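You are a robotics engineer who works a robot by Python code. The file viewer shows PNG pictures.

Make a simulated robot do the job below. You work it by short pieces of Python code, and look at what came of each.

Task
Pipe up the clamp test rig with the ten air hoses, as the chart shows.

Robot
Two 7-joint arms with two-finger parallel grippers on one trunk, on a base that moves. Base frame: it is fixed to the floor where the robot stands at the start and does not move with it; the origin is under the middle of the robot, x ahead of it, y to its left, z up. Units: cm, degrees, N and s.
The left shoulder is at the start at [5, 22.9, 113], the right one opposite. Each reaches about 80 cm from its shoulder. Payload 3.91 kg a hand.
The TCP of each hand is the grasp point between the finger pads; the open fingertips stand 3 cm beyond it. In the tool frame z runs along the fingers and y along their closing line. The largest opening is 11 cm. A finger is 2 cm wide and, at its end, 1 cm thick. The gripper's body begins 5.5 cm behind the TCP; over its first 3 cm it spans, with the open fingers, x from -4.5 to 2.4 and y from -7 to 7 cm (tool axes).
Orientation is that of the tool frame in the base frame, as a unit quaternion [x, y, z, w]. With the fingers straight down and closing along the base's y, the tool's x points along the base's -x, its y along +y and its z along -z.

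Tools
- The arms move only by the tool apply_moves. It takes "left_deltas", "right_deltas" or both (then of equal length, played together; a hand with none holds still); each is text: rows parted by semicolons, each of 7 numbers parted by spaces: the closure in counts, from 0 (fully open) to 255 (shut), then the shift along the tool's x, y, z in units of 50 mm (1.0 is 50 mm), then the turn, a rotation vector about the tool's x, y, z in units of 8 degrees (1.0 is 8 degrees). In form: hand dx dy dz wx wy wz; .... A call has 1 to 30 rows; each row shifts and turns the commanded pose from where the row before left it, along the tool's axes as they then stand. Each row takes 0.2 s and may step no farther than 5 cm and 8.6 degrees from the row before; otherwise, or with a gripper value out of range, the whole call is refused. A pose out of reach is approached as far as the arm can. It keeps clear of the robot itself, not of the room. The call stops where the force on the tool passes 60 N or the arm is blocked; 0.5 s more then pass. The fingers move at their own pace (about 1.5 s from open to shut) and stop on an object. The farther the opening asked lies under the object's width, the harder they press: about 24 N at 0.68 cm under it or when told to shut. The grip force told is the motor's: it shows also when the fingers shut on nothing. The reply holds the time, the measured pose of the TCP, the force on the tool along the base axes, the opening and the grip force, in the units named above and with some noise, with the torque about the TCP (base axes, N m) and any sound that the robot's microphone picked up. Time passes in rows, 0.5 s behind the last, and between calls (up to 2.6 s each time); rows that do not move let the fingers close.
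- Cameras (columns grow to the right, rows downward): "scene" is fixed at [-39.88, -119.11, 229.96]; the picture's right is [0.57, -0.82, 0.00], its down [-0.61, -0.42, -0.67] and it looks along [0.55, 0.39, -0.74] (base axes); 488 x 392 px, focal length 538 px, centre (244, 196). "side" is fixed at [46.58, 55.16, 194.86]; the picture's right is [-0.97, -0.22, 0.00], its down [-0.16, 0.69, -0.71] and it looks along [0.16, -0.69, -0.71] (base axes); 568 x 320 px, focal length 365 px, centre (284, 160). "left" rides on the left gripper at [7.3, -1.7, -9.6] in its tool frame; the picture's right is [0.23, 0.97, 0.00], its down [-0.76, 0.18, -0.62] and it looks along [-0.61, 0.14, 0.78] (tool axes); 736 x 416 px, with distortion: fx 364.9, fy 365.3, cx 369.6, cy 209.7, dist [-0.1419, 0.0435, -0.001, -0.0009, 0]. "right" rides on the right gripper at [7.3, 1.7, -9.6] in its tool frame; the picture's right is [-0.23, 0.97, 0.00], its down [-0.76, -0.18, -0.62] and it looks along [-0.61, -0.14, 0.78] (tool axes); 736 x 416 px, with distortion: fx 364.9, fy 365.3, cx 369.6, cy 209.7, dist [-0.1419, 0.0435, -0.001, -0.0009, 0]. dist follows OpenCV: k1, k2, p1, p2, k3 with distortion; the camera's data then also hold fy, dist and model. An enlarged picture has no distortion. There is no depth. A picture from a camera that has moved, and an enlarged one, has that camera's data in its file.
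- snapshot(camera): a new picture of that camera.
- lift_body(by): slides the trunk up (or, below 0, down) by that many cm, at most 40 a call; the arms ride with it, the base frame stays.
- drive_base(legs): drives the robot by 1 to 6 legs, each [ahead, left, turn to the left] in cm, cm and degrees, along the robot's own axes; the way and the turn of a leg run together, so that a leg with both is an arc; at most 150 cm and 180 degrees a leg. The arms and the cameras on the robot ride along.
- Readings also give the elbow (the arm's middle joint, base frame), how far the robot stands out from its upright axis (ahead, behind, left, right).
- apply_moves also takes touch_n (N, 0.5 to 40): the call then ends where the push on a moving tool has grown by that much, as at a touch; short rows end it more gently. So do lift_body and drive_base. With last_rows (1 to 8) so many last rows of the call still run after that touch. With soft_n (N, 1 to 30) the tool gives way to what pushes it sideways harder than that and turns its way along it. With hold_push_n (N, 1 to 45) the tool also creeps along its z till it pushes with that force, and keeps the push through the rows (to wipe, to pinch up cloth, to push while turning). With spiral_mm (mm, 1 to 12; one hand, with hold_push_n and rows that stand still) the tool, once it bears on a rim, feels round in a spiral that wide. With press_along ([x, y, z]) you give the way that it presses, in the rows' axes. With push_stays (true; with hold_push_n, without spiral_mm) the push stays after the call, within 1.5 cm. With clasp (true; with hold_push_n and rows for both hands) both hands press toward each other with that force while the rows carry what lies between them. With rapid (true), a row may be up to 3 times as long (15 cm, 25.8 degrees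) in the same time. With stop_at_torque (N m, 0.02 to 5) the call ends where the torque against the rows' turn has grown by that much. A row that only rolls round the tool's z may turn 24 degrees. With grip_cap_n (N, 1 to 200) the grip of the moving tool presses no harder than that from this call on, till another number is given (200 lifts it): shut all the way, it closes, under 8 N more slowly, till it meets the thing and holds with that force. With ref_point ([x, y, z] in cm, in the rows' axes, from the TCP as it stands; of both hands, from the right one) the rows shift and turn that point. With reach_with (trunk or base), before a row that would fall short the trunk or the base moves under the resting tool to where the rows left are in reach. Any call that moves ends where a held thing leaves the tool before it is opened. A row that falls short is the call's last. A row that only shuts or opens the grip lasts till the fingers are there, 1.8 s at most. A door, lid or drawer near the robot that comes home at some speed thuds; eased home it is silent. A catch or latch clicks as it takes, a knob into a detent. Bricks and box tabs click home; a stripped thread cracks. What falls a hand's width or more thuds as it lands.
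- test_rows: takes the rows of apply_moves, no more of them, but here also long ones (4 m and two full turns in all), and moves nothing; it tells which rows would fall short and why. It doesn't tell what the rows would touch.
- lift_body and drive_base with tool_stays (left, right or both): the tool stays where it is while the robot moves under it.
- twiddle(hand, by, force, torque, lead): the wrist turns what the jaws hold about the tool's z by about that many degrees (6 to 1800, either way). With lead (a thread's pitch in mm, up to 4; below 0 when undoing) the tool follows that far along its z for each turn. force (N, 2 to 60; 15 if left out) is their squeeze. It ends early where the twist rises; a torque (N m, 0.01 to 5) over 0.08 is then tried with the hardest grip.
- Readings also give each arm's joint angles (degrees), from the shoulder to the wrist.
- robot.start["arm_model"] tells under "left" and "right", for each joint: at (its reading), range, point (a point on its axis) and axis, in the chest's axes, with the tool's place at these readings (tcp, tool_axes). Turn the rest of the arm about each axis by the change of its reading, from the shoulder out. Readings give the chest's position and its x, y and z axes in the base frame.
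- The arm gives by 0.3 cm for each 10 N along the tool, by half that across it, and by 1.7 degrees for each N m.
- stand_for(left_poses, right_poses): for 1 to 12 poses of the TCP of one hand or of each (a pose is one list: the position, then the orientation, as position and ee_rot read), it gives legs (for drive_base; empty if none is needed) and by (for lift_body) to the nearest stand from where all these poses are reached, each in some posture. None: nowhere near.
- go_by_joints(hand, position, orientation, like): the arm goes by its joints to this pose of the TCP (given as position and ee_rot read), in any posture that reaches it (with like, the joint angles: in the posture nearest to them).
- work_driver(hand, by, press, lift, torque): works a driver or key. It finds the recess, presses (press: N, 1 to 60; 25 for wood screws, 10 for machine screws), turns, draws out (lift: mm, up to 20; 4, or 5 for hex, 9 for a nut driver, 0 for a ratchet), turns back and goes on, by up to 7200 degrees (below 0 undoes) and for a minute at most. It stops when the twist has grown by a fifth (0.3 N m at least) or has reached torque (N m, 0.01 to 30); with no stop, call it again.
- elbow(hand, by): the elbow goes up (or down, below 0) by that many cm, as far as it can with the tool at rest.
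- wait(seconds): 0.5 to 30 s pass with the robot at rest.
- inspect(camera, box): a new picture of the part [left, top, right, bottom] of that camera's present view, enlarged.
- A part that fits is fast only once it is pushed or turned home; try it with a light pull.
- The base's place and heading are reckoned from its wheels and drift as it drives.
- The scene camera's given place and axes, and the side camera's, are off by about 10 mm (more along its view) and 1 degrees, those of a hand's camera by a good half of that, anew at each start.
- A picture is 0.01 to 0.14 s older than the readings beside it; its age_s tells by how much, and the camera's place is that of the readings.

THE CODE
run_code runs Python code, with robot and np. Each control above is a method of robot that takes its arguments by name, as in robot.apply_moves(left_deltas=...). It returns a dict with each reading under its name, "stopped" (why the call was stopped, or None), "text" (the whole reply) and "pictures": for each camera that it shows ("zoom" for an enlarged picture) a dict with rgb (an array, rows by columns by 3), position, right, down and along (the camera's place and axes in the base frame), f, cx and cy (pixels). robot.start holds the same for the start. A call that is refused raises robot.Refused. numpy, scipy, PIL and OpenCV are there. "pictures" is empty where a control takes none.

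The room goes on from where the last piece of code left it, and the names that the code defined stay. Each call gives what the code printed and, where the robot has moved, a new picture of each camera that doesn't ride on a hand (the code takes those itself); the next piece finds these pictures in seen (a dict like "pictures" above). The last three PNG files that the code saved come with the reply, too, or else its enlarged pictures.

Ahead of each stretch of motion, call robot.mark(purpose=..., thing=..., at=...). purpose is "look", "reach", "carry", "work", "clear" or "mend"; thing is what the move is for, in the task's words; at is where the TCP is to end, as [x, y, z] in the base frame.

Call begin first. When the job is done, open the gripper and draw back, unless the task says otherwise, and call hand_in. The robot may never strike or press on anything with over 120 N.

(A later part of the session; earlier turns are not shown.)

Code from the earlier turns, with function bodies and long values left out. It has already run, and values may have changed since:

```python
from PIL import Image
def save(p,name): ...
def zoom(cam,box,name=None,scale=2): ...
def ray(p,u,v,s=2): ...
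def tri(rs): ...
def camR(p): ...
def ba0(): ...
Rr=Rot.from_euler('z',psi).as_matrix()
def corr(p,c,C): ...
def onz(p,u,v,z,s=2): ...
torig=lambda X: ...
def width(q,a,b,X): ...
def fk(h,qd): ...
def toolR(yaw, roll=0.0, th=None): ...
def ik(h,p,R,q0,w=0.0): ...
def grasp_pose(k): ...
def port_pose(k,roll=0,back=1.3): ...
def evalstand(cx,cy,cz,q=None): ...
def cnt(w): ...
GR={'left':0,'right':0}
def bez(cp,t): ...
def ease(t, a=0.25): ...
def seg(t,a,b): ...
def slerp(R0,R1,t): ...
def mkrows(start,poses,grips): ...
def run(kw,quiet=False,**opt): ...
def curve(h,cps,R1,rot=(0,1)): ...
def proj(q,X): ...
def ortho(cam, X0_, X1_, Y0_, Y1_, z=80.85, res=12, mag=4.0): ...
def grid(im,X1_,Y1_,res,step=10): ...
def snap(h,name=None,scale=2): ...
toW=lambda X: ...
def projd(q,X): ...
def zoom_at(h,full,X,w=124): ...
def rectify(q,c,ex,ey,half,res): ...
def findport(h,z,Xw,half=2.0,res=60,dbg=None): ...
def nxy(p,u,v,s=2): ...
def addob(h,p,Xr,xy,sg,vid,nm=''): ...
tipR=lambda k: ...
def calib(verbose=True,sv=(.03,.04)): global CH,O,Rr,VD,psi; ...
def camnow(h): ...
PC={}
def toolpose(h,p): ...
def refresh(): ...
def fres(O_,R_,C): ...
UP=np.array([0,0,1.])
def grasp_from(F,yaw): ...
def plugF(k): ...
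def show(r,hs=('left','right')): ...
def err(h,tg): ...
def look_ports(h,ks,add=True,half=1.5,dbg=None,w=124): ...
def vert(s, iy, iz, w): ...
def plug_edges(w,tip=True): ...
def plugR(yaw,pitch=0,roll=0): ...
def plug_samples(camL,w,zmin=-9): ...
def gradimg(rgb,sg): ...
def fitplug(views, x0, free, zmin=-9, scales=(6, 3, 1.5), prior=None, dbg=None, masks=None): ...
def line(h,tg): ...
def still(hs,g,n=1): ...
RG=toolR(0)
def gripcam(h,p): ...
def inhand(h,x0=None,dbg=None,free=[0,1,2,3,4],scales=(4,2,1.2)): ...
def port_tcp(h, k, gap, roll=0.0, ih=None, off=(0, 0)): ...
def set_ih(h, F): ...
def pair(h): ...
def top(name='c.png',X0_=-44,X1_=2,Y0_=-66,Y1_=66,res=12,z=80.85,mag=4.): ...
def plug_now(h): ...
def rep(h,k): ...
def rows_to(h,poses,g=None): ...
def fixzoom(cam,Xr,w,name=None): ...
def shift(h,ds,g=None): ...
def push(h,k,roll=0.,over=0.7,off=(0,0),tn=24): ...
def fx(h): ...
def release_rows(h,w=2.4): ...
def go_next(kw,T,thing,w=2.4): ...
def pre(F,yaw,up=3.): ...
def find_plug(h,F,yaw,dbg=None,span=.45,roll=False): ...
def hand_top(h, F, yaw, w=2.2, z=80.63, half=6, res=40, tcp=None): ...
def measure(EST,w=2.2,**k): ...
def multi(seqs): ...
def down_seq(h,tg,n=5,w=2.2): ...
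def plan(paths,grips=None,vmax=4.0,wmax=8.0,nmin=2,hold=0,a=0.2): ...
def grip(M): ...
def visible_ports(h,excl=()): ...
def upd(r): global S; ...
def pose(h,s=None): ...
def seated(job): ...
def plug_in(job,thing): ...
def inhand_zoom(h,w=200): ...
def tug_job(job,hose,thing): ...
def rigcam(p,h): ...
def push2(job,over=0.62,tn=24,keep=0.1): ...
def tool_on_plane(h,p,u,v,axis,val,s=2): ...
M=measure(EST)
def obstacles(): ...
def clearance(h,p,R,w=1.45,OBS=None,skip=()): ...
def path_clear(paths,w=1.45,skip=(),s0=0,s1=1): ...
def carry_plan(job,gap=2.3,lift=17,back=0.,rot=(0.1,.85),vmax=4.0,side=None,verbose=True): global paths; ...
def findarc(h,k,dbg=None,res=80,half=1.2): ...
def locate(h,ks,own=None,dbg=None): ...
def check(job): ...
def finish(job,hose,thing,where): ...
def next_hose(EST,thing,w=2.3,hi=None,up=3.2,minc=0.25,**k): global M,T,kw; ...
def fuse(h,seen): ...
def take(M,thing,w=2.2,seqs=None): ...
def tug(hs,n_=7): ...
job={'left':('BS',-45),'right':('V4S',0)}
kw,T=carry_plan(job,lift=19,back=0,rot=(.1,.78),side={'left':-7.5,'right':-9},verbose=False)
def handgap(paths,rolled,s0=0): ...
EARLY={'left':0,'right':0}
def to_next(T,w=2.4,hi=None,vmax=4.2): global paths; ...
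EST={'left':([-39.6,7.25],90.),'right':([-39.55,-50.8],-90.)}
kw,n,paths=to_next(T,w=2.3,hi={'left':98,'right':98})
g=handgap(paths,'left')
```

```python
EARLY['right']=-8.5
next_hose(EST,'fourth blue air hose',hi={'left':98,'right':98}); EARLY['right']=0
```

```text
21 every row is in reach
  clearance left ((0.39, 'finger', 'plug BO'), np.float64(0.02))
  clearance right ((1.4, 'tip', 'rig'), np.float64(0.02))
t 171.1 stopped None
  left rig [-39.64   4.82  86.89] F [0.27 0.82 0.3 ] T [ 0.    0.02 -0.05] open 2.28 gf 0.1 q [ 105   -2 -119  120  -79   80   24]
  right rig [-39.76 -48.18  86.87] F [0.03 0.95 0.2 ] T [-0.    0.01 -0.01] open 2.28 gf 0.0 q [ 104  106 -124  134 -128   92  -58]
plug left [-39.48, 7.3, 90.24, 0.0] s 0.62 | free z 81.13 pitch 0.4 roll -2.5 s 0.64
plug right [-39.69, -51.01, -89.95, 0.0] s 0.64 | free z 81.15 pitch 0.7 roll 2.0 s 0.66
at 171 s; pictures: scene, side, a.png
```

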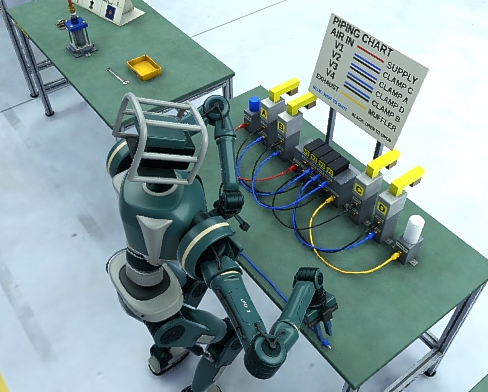

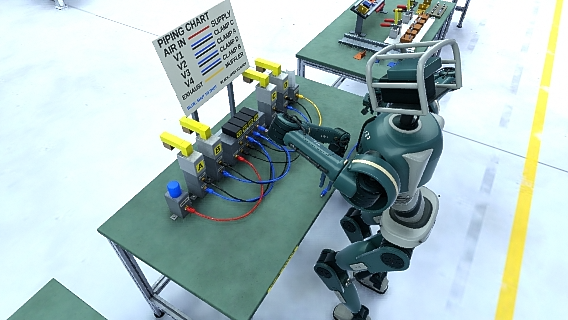

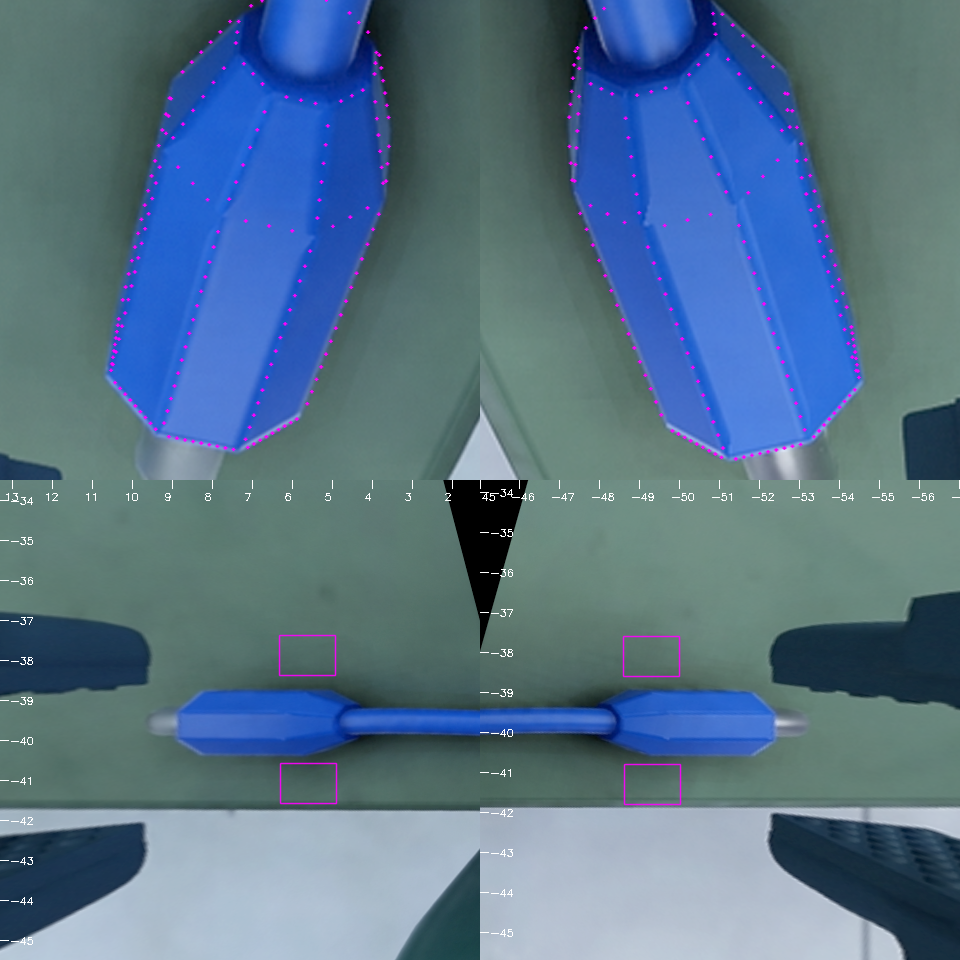

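```python
t=robot.test_rows(**multi({h:down_seq(h,grasp_from(*M[h])) for h in M}))['text']; print(t)
if 'every row is in reach' in t:
    r=take(M,'fourth blue air hose',w=2.2)
    job={'left':('V1S',0),'right':('CS',45)}
    kw,T=carry_plan(job,lift=19,back=0,rot=(.1,.78),side={'left':9,'right':7.5}); print(handgap(paths,'right',.3))
    OBS=obstacles()
    for s in np.linspace(.7,1,13): print(round(s,2),clearance('right',*paths['right'](s),1.45,OBS,('CO','CS')),clearance('left',*paths['left'](s),1.45,OBS))
    print(clearance('right',*port_tcp('right','CS',0,45),1.45,OBS,('CO','CS')))
```

```text
every row is in reach
t 173.7 stopped None
  left rig [-39.55   4.78  83.69] F [0.25 0.59 0.9 ] T [0.03 0.02 0.01] open 1.41 gf 24.1 q [ 101   -4 -123  118  -83   78   26]
  right rig [-39.65 -48.52  83.53] F [ 0.31 -0.18  0.38] T [-0.02 -0.02 -0.01] open 1.36 gf 23.6 q [  98  102 -125  130 -131   85  -54]
IH left [2.516, 0.0, -2.64, 0.0, -0.018, 0.0, 1.47]
   seen [2.52, 0.01, -0.66] s 0.52
IH right [2.503, 0.0, -2.473, 0.0, 0.209, 0.0, 1.47]
   seen [2.4, -0.03, -0.42] s 0.52
23 every row is in reach
0.0 [-39.55   4.78  83.69] [-39.65 -48.52  83.53] 53.3
0.1 [-38.44   5.16  91.79] [-38.53 -47.19  91.63] 52.3
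0.2 [-35.11   6.33  97.75] [-35.18 -43.    97.52] 49.3
0.3 [-30.07   8.08 101.5 ] [-30.11 -36.62 100.99] 44.7
0.4 [-24.18   9.96 103.06] [-24.19 -29.42 101.98] 39.4
0.5 [-18.36  11.45 102.68] [-18.33 -22.9  100.72] 34.4
0.6 [-13.35  12.11 100.8 ] [-13.3  -18.2   97.75] 30.5
0.7 [-9.6  11.72 98.05] [ -9.54 -15.87  93.9 ] 27.9
0.8 [-7.16 10.32 95.18] [ -7.09 -15.76  90.16] 26.6
0.9 [-5.75  8.27 92.98] [ -5.67 -17.1   87.51] 26.0
1.0 [-4.82  6.3  92.14] [ -4.74 -18.72  86.57] 25.6
  clearance left ((1.71, 'tip', 'plug V2S'), np.float64(1.0))
  clearance right ((0.52, 'finger', 'hose CO'), np.float64(1.0))
  seated left [(1.15, 'tip', 'rig'), (1.15, 'tip', 'rig')]
  seated right [(0.77, 'finger', 'plug CO'), (0.45, 'finger', 'plug CO')]
(7.6, 1.0)
0.7 (6.39, 'body', 'hose V4S') (7.78, 'tip', 'rig')
0.72 (5.18, 'body', 'hose V4S') (7.1, 'tip', 'rig')
0.75 (4.05, 'body', 'hose V4S') (6.55, 'tip', 'rig')
0.77 (3.05, 'body', 'hose V4S') (6.08, 'tip', 'rig')
0.8 (2.32, 'body', 'hose V4S') (5.59, 'tip', 'rig')
0.82 (1.88, 'body', 'hose V4S') (4.8, 'tip', 'port V1S')
0.85 (1.6, 'body', 'hose V4S') (4.07, 'tip', 'port V1S')
0.88 (1.43, 'body', 'hose V4S') (3.45, 'tip', 'port V1S')
0.9 (1.36, 'body', 'hose V4S') (2.97, 'tip', 'port V1S')
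0.92 (1.38, 'body', 'hose V4S') (2.62, 'tip', 'port V1S')
0.95 (1.47, 'body', 'hose V4S') (2.34, 'tip', 'port V1S')
0.98 (1.38, 'body', 'hose EXH') (2.09, 'tip', 'port V1S')
1.0 (1.42, 'body', 'hose EXH') (1.71, 'tip', 'plug V2S')
(1.08, 'tip', 'rig')
at 174 s; pictures: scene, side, a.png
```

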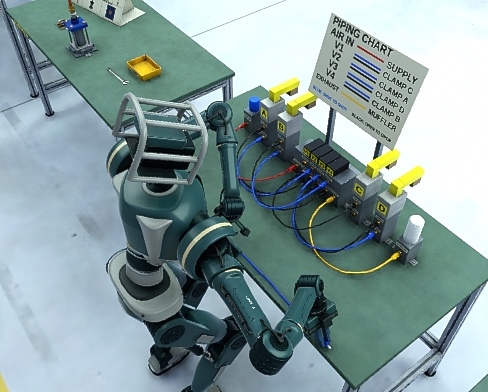

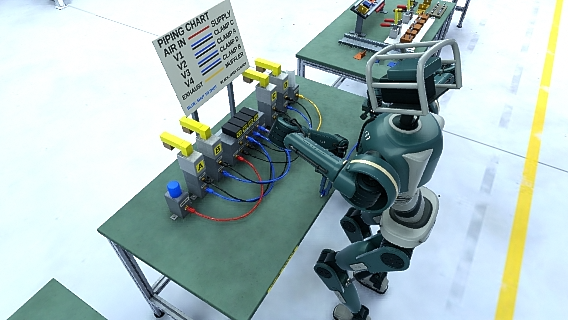

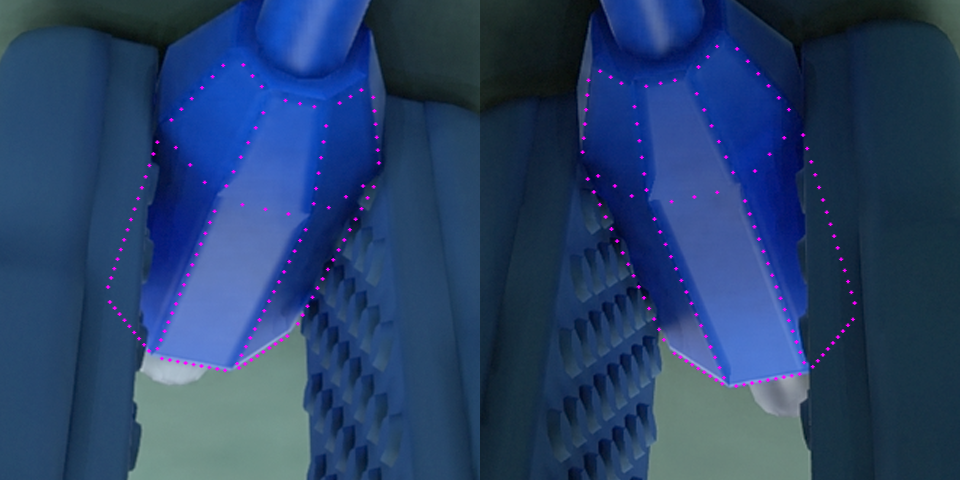

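```python
robot.mark(purpose='carry',thing='fourth blue air hose',at=list(T['right'][0]))
r=run(kw); check(job); fixzoom('scene',[-10,-14,86],100,'c.png');
```

```text
t 178.7 stopped None
  left rig [-4.85  6.07 92.08] F [ 0.15 -0.48 -0.5 ] T [-0.01 -0.03  0.  ] open 1.36 gf 24.1 q [  99   18 -111   80 -102   63 -111]
  right rig [ -4.8  -18.87  86.55] F [ 0.03  0.95 -0.4 ] T [0.03 0.02 0.  ] open 1.39 gf 23.7 q [  94   10 -126   73 -119   85 -119]
  arc left V1S off -0.06 -0.02 frac 0.49
   left pose fix [-0.04 -0.03 -0.01] (readings say [-0.04 -0.08 -0.02] ) cost 0.5
  arc right CS off -0.17 0.02 frac 0.35
   right pose fix [-0.01  0.16  0.01] (readings say [-0.06  0.03  0.04] ) cost 3.0
  left plug vs V1S: shoulder [-2.33 -0.19 -0.04] tip [-1.08 -0.2  -0.04] yaw -0.1 pitch 0.0
  right plug vs CS: shoulder [-2.3  -0.02 -0.06] tip [-1.05 -0.02 -0.06] yaw -0.1 pitch 0.2
at 179 s; pictures: scene, side, a.png, b.png, c.png
```

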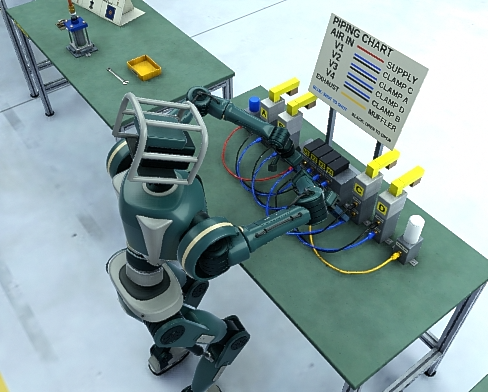

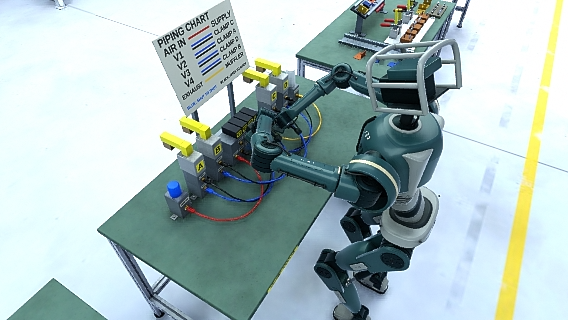

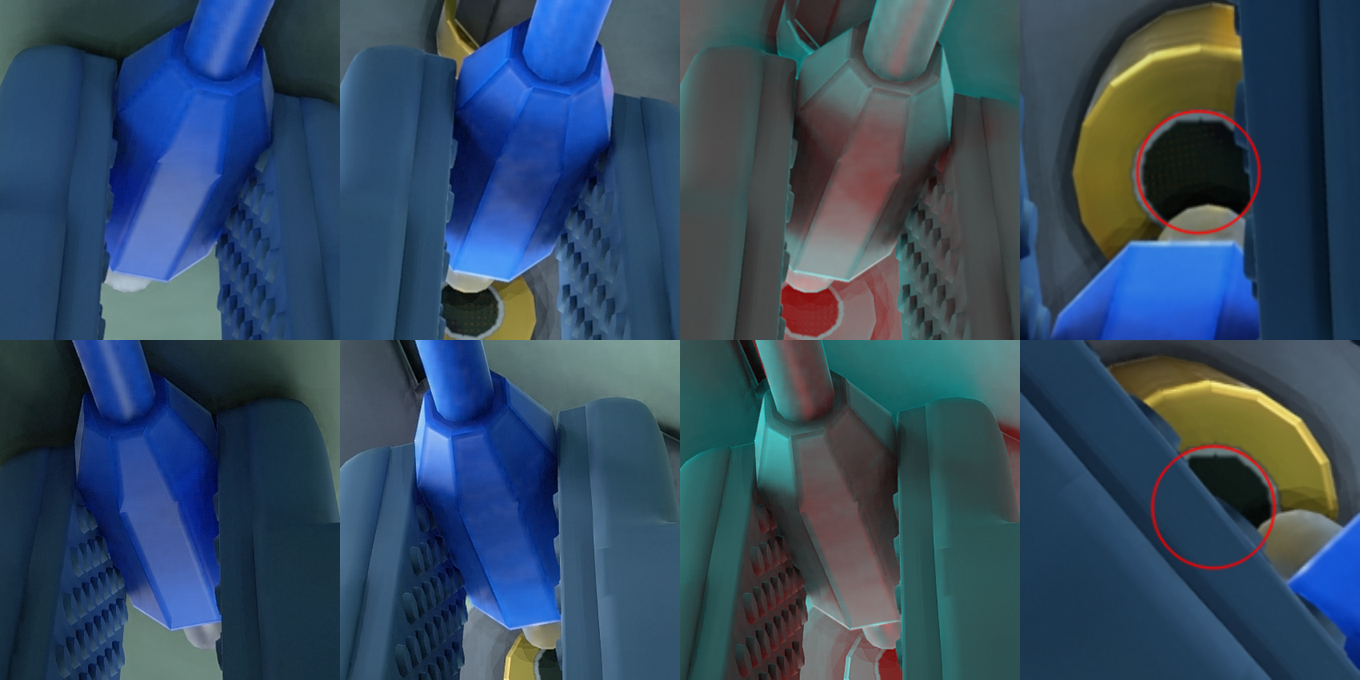

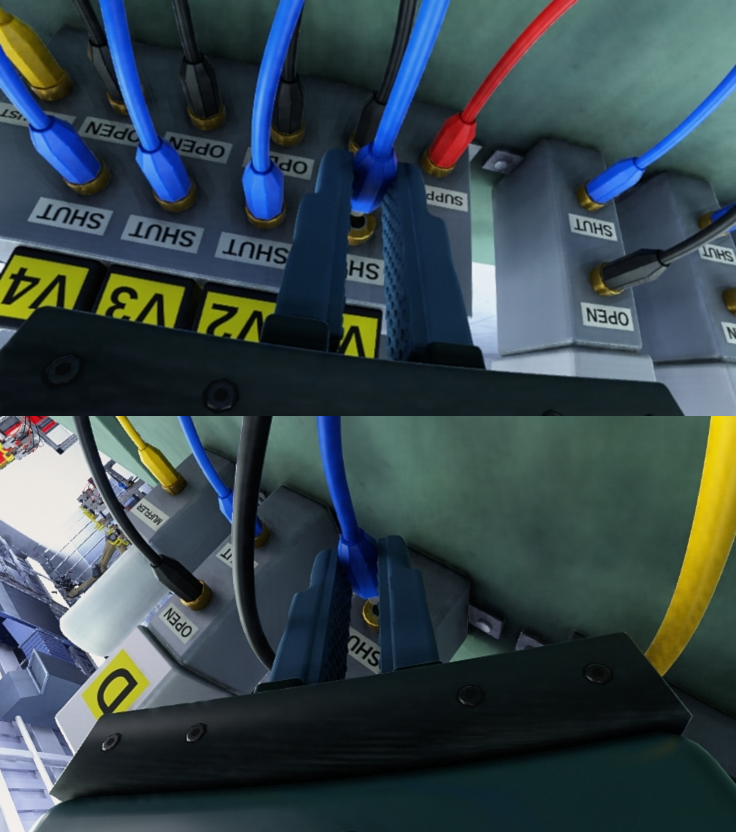

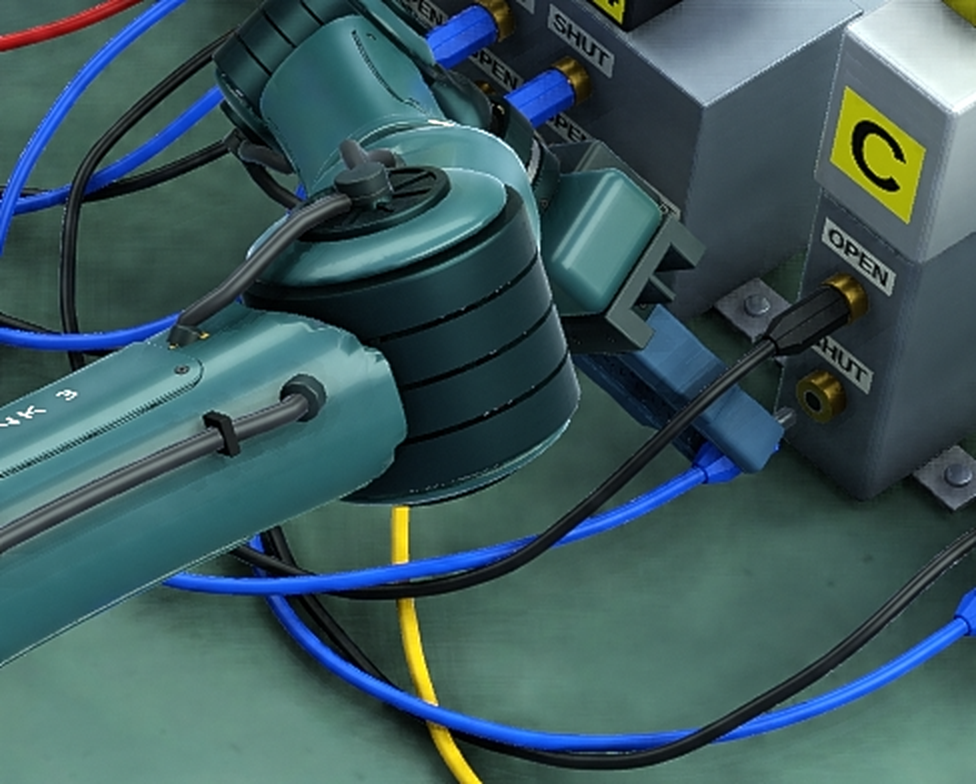

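```python
finish(job,'B4','fourth blue air hose','V1 SHUT and clamp C SHUT')
```

```text
t 181.2 stopped None
  left rig [-2.38  6.32 92.13] F [-10.44   1.23  -1.13] T [0.03 0.23 0.06] open 1.36 gf 24.1 q [  97   15 -110   71  -99   62 -118]
  right rig [ -2.27 -18.74  86.55] F [-15.    -4.62   1.01] T [-0.07  0.2  -0.32] open 1.39 gf 23.6 q [  92    6 -126   62 -117   83 -125]
   heard: snap, snap
  left plug vs V1S: shoulder [ 0.11  0.01 -0.04] tip [ 1.36  0.02 -0.06] yaw 0.0 pitch -0.7
  right plug vs CS: shoulder [ 0.13 -0.05 -0.05] tip [ 1.38 -0.06 -0.07] yaw -0.5 pitch -0.8
t 182.1 stopped None
  left rig [-2.4   6.33 92.06] F [ 3.32 -2.72 -0.78] T [-0.07 -0.08 -0.07] open 1.36 gf 24.2 q [  98   16 -110   74 -101   62 -116]
  right rig [ -2.45 -18.86  86.52] F [ 9.74 -2.66 -2.18] T [-0.05 -0.1   0.07] open 1.39 gf 24.5 q [  93    8 -126   66 -119   83 -123]
  left plug vs V1S: shoulder [ 0.13  0.02 -0.07] tip [ 1.38  0.01 -0.06] yaw -0.2 pitch 0.3
  right plug vs CS: shoulder [ 0.02 -0.12 -0.04] tip [ 1.27 -0.11 -0.04] yaw 0.6 pitch 0.2
at 182 s; pictures: scene, side, a.png, b.png
```

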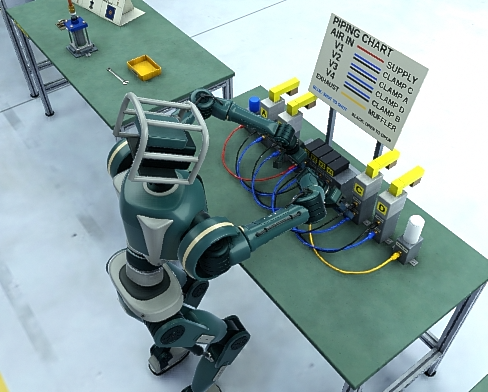

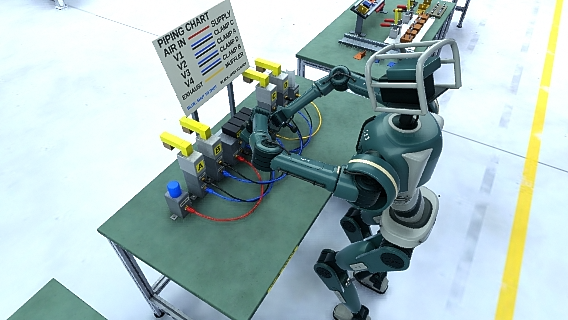

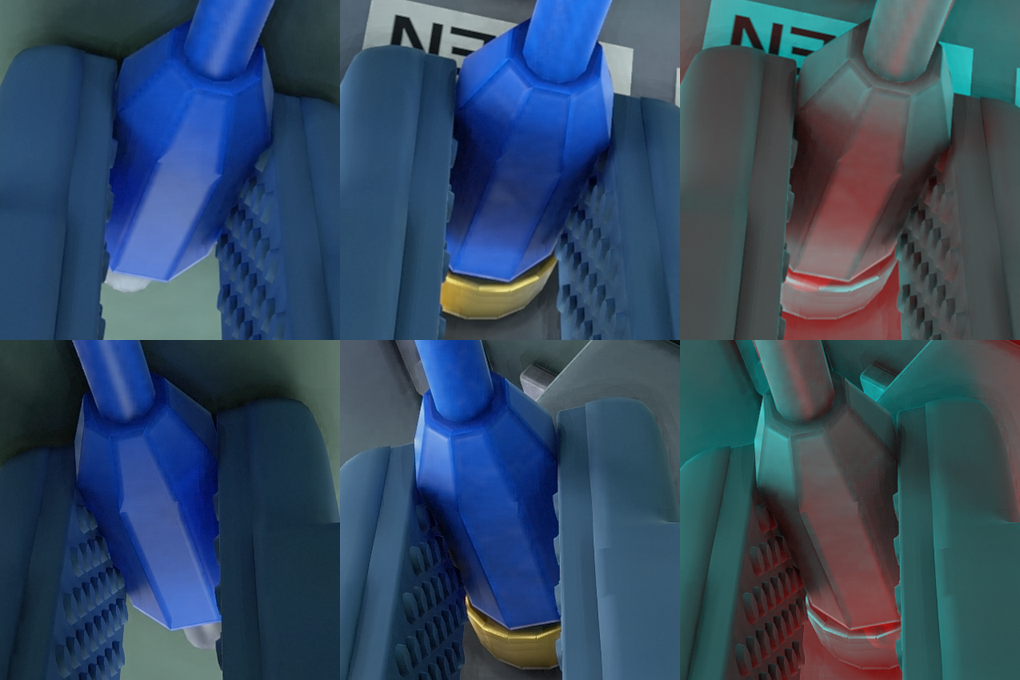

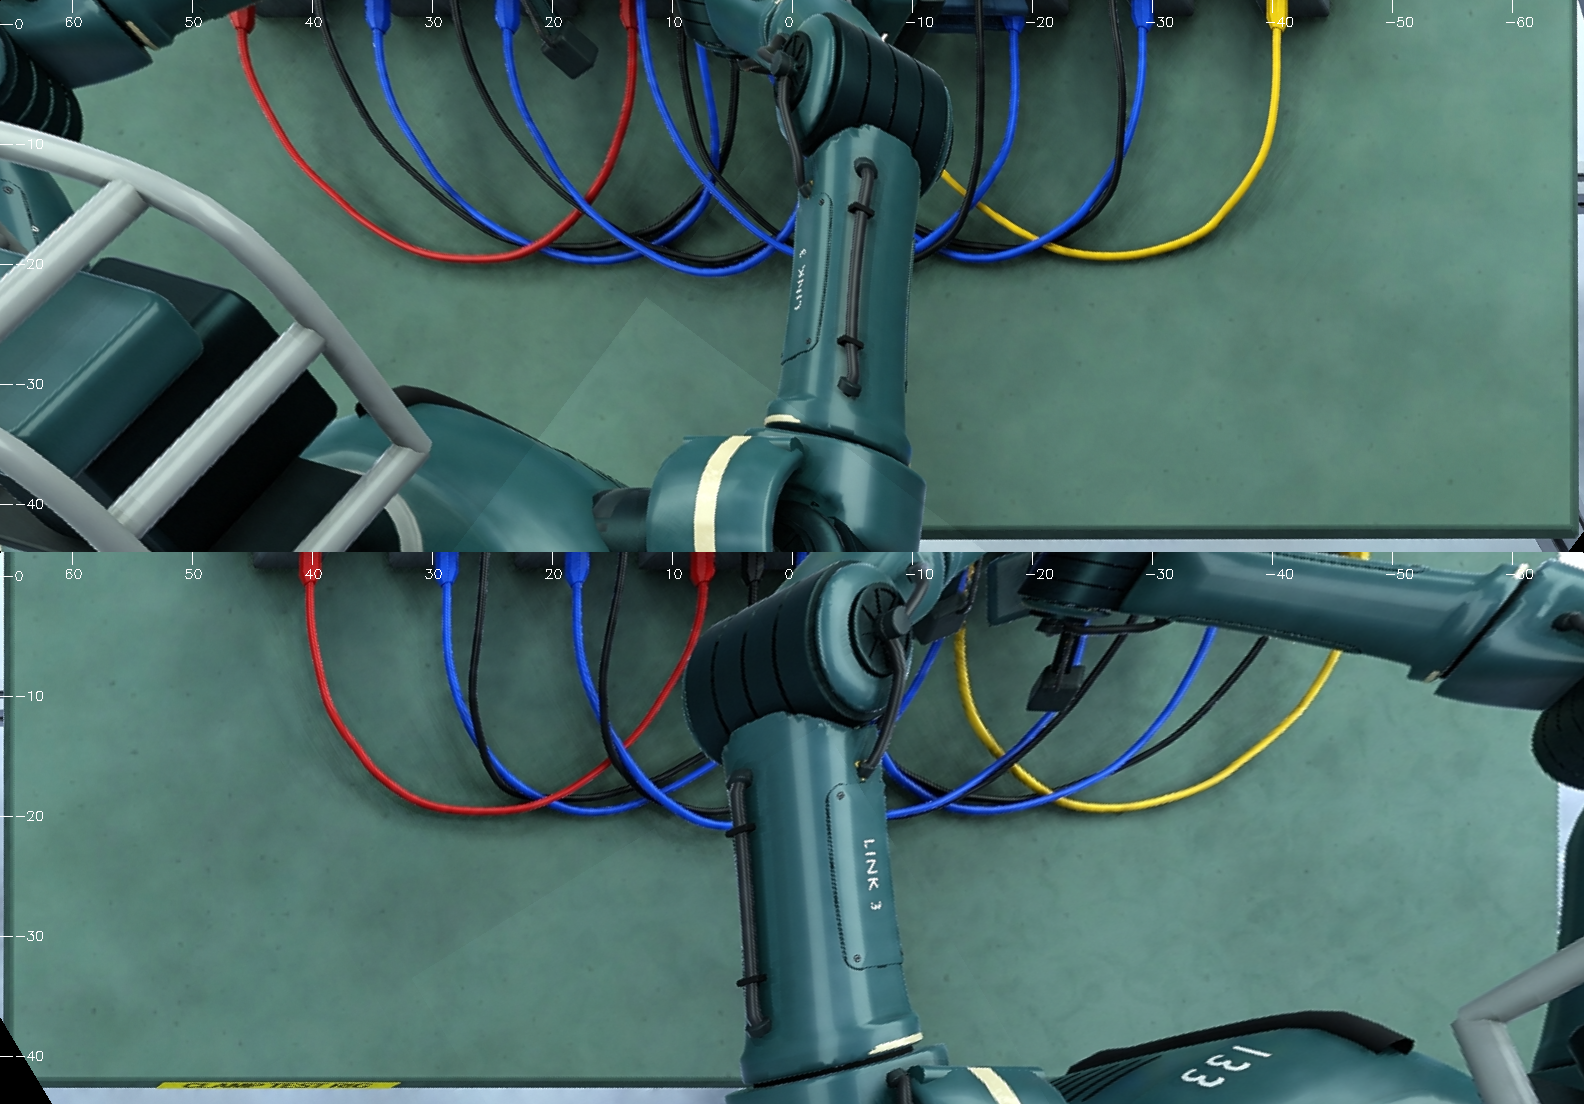

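```python
robot.mark(purpose='clear',thing='fourth blue air hose',at=list(toW([-22,-30,100])))
r=run({h+'_deltas':release_rows(h,2.1) for h in job},quiet=True)
paths={}
for h,Y,e in(('left',30,8.5),('right',-30,0)):
    p0,R0=pose(h); G=R0@RG.T; e=Rr@[0,e,0]; pe=toW([-22,Y,100])
    c2=p0+G@np.array([-8.,0,12.])+1.6*e; c2[2]=max(c2[2],pe[2])
    paths[h]=curve(h,[p0+G@np.array([-.7,0,5.]),p0+G@np.array([-2.5,0,10.])+e,c2,pe+Rr@[4,-np.sign(Y)*5,1],pe],Rr@toolR(0),rot=(.28,.95))
kw,n=plan(paths,{h:(lambda t,h=h:GR[h] if t<.55 else 0) for h in paths},vmax=3.5,wmax=8,hold=3); t=robot.test_rows(**kw)['text']; print(n,t,handgap(paths,'right'))
OBS=obstacles(); cs=[]
for h,f in paths.items():
    c=min([(clearance(h,*f(s),2.1 if s<.5 else 11,OBS,(job[h][0],) if s<.12 else ()),round(s,2)) for s in np.linspace(.02,1,50)]); print(h,c); cs.append(c[0][0])
if 'every row is in reach' in t and min(cs)>.1 and handgap(paths,'right')[0]>6.5:
    r=run(kw); zoom('scene',[215,85,435,290],'a.png'); zoom('side',[150,75,340,240],'b.png')
    Image.fromarray(np.vstack([PC[h]['rgb'][::-1,::-1] for h in('left','right')])).save('c.png')
```

```text
14 every row is in reach (7.0, 0.1)
left ((1.31, 'tip', 'rig'), np.float64(0.02))
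right ((0.51, 'finger', 'plug CO'), np.float64(0.02))
t 186.5 stopped None
  left rig [-22.    29.77 100.01] F [-0.59 -0.08 -0.35] T [ 0.02 -0.03 -0.01] open 11.01 gf 0.0 q [ 117   76 -111  129 -102   76 -124]
  right rig [-21.86 -30.11 100.07] F [ 0.02 -0.1  -0.03] T [ 0.01  0.   -0.02] open 11.02 gf 0.0 q [ 113   74 -106  127 -101   76 -127]
at 187 s; pictures: scene, side, a.png, b.png, c.png
```

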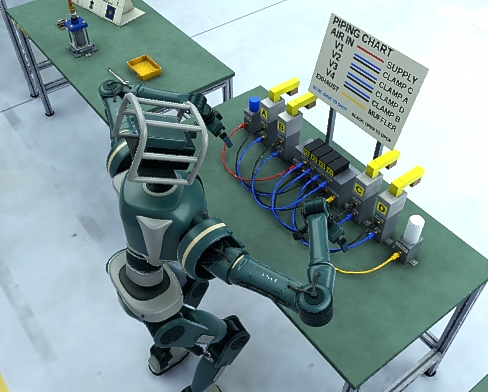

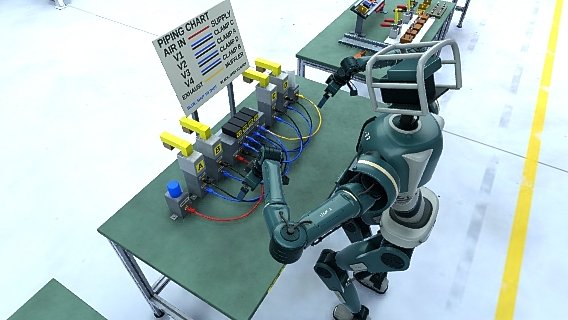

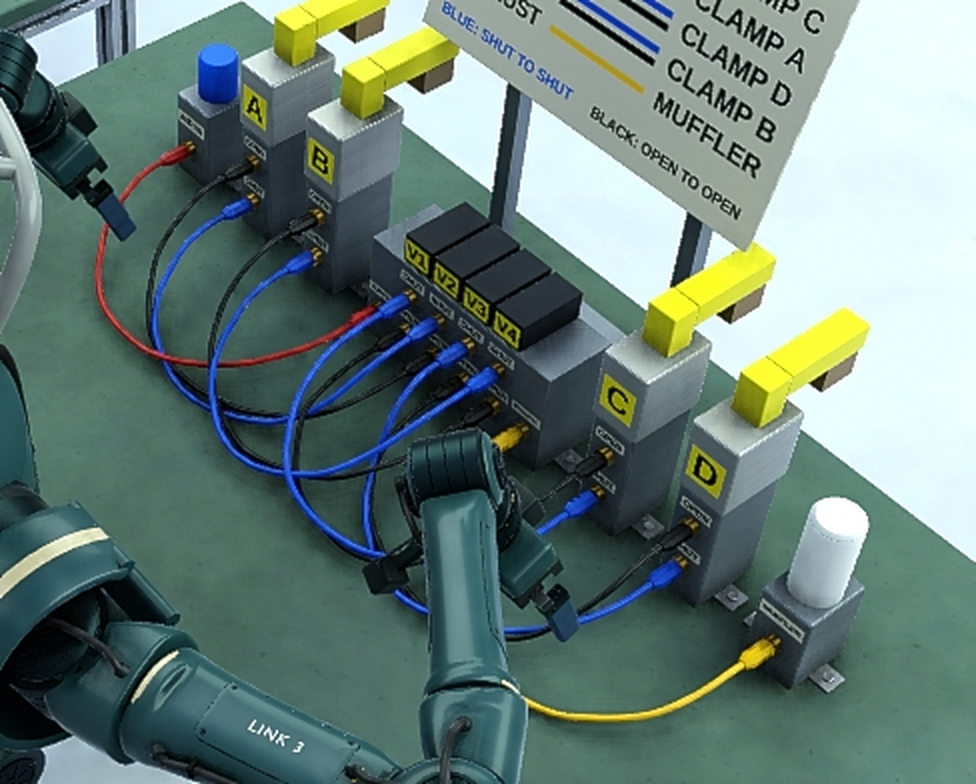

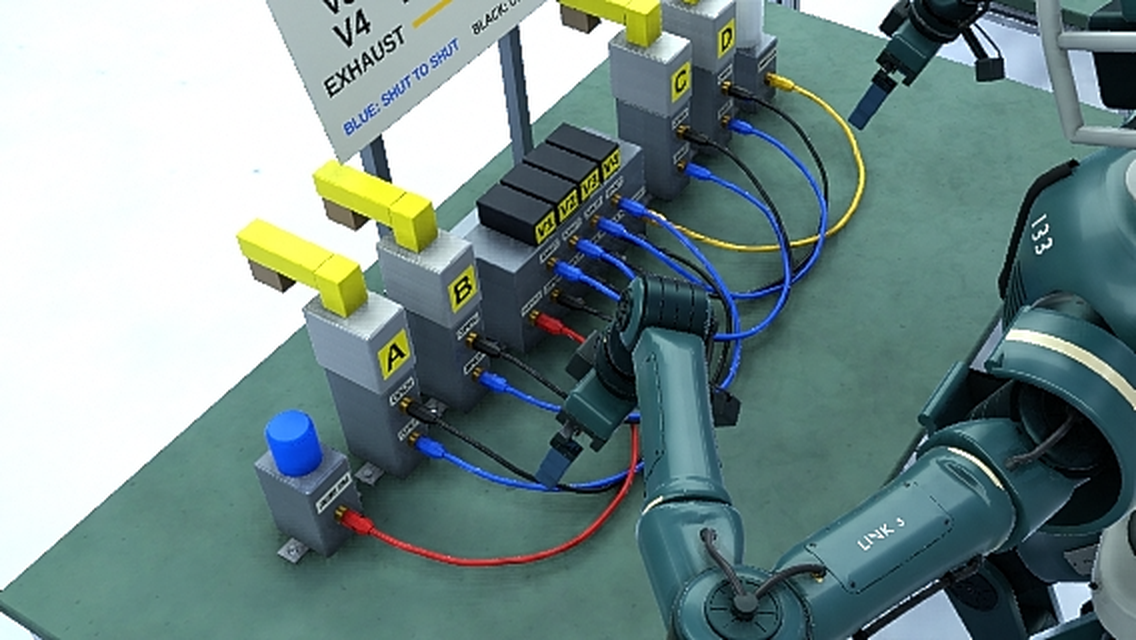

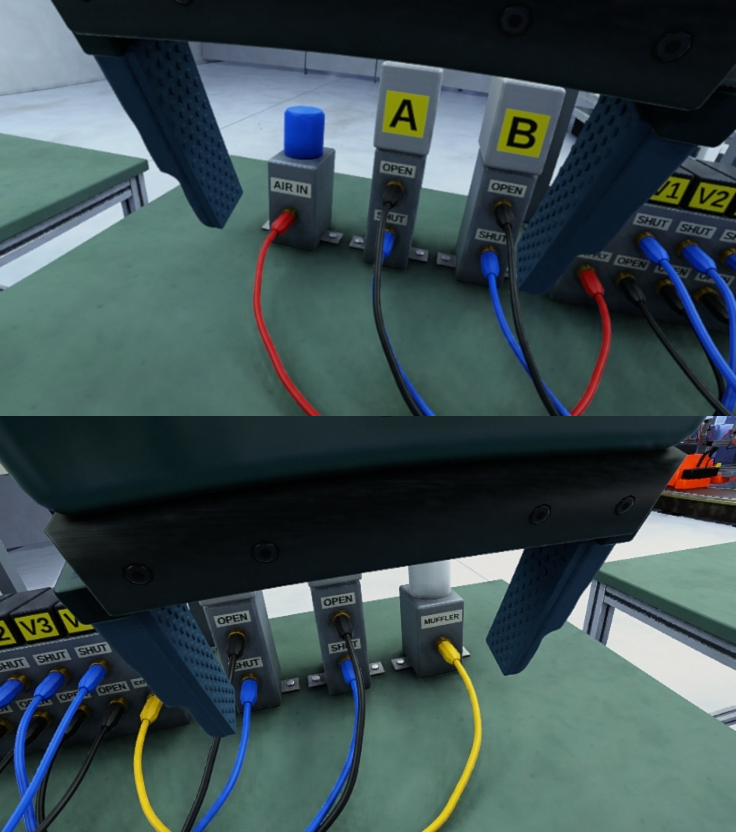

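```python
zoom('scene',[290,145,360,205],'a.png'); zoom('scene',[237,105,307,165],'b.png'); zoom('scene',[345,195,420,265],'c.png');
```

```text
at 187 s; pictures: a.png, b.png, c.png
```

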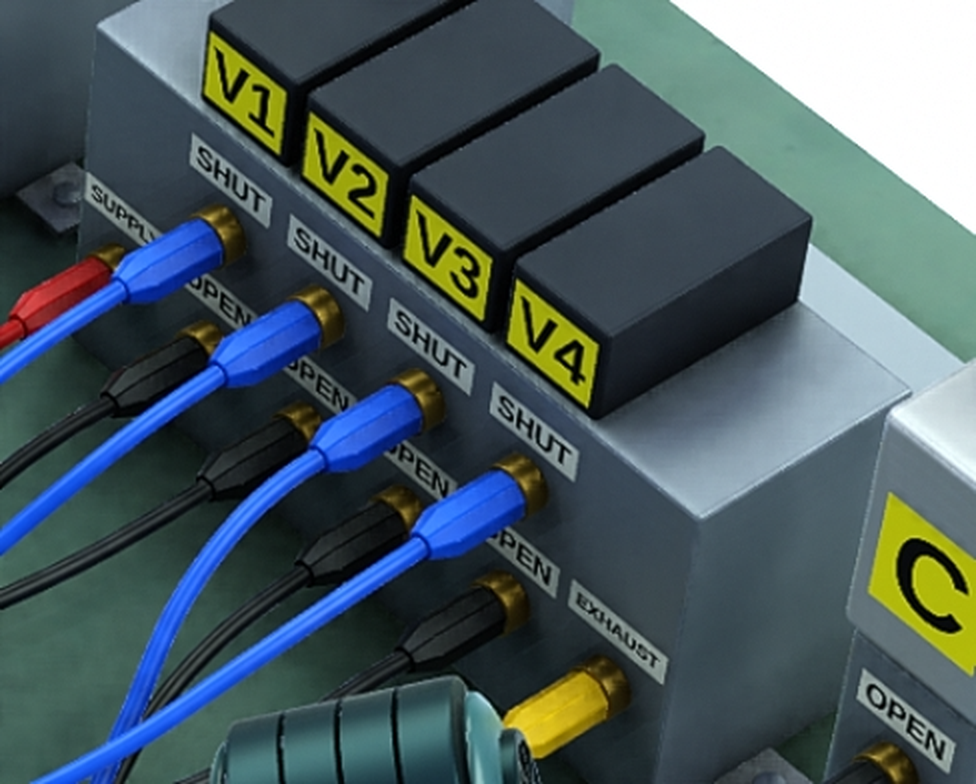

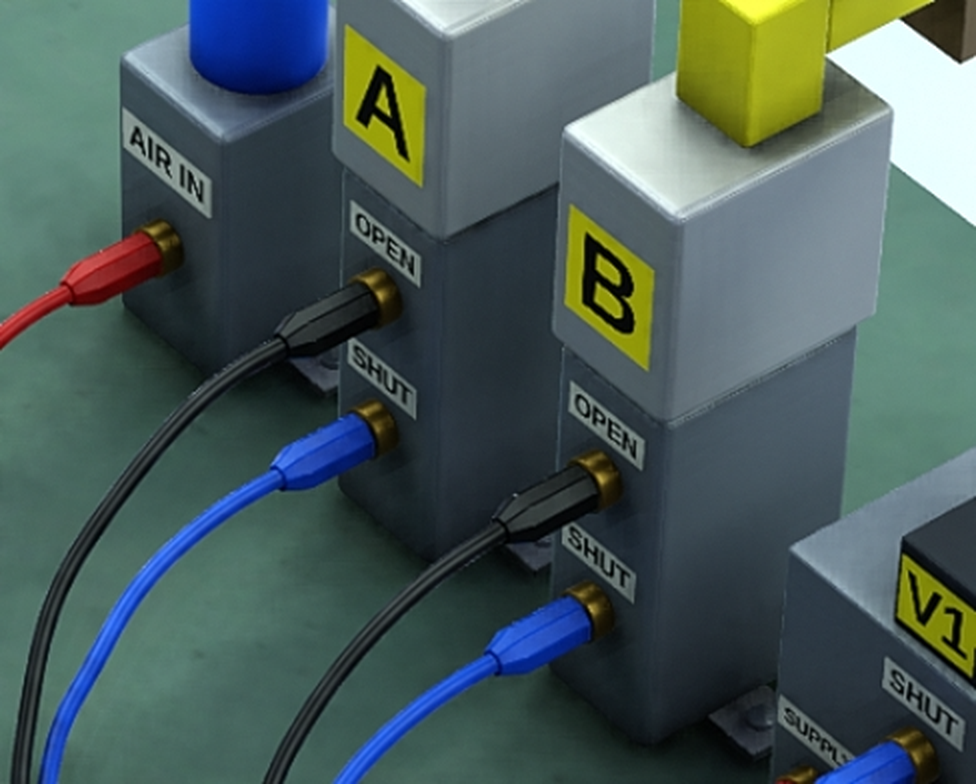

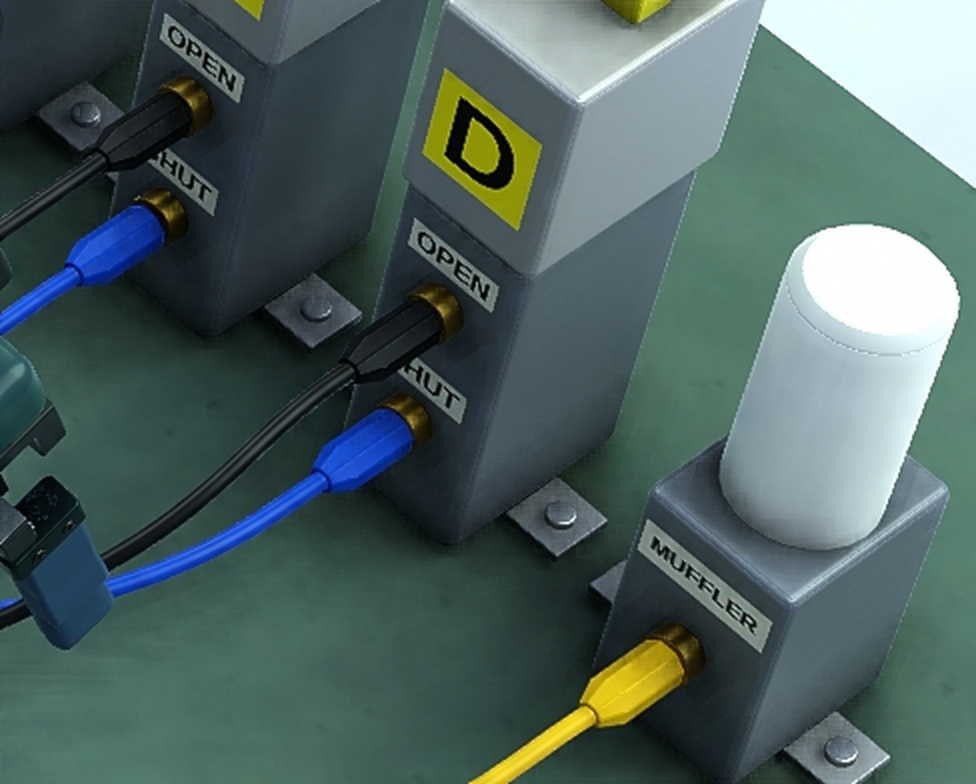

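Request:
hand_in()

```text
Handed in.
```

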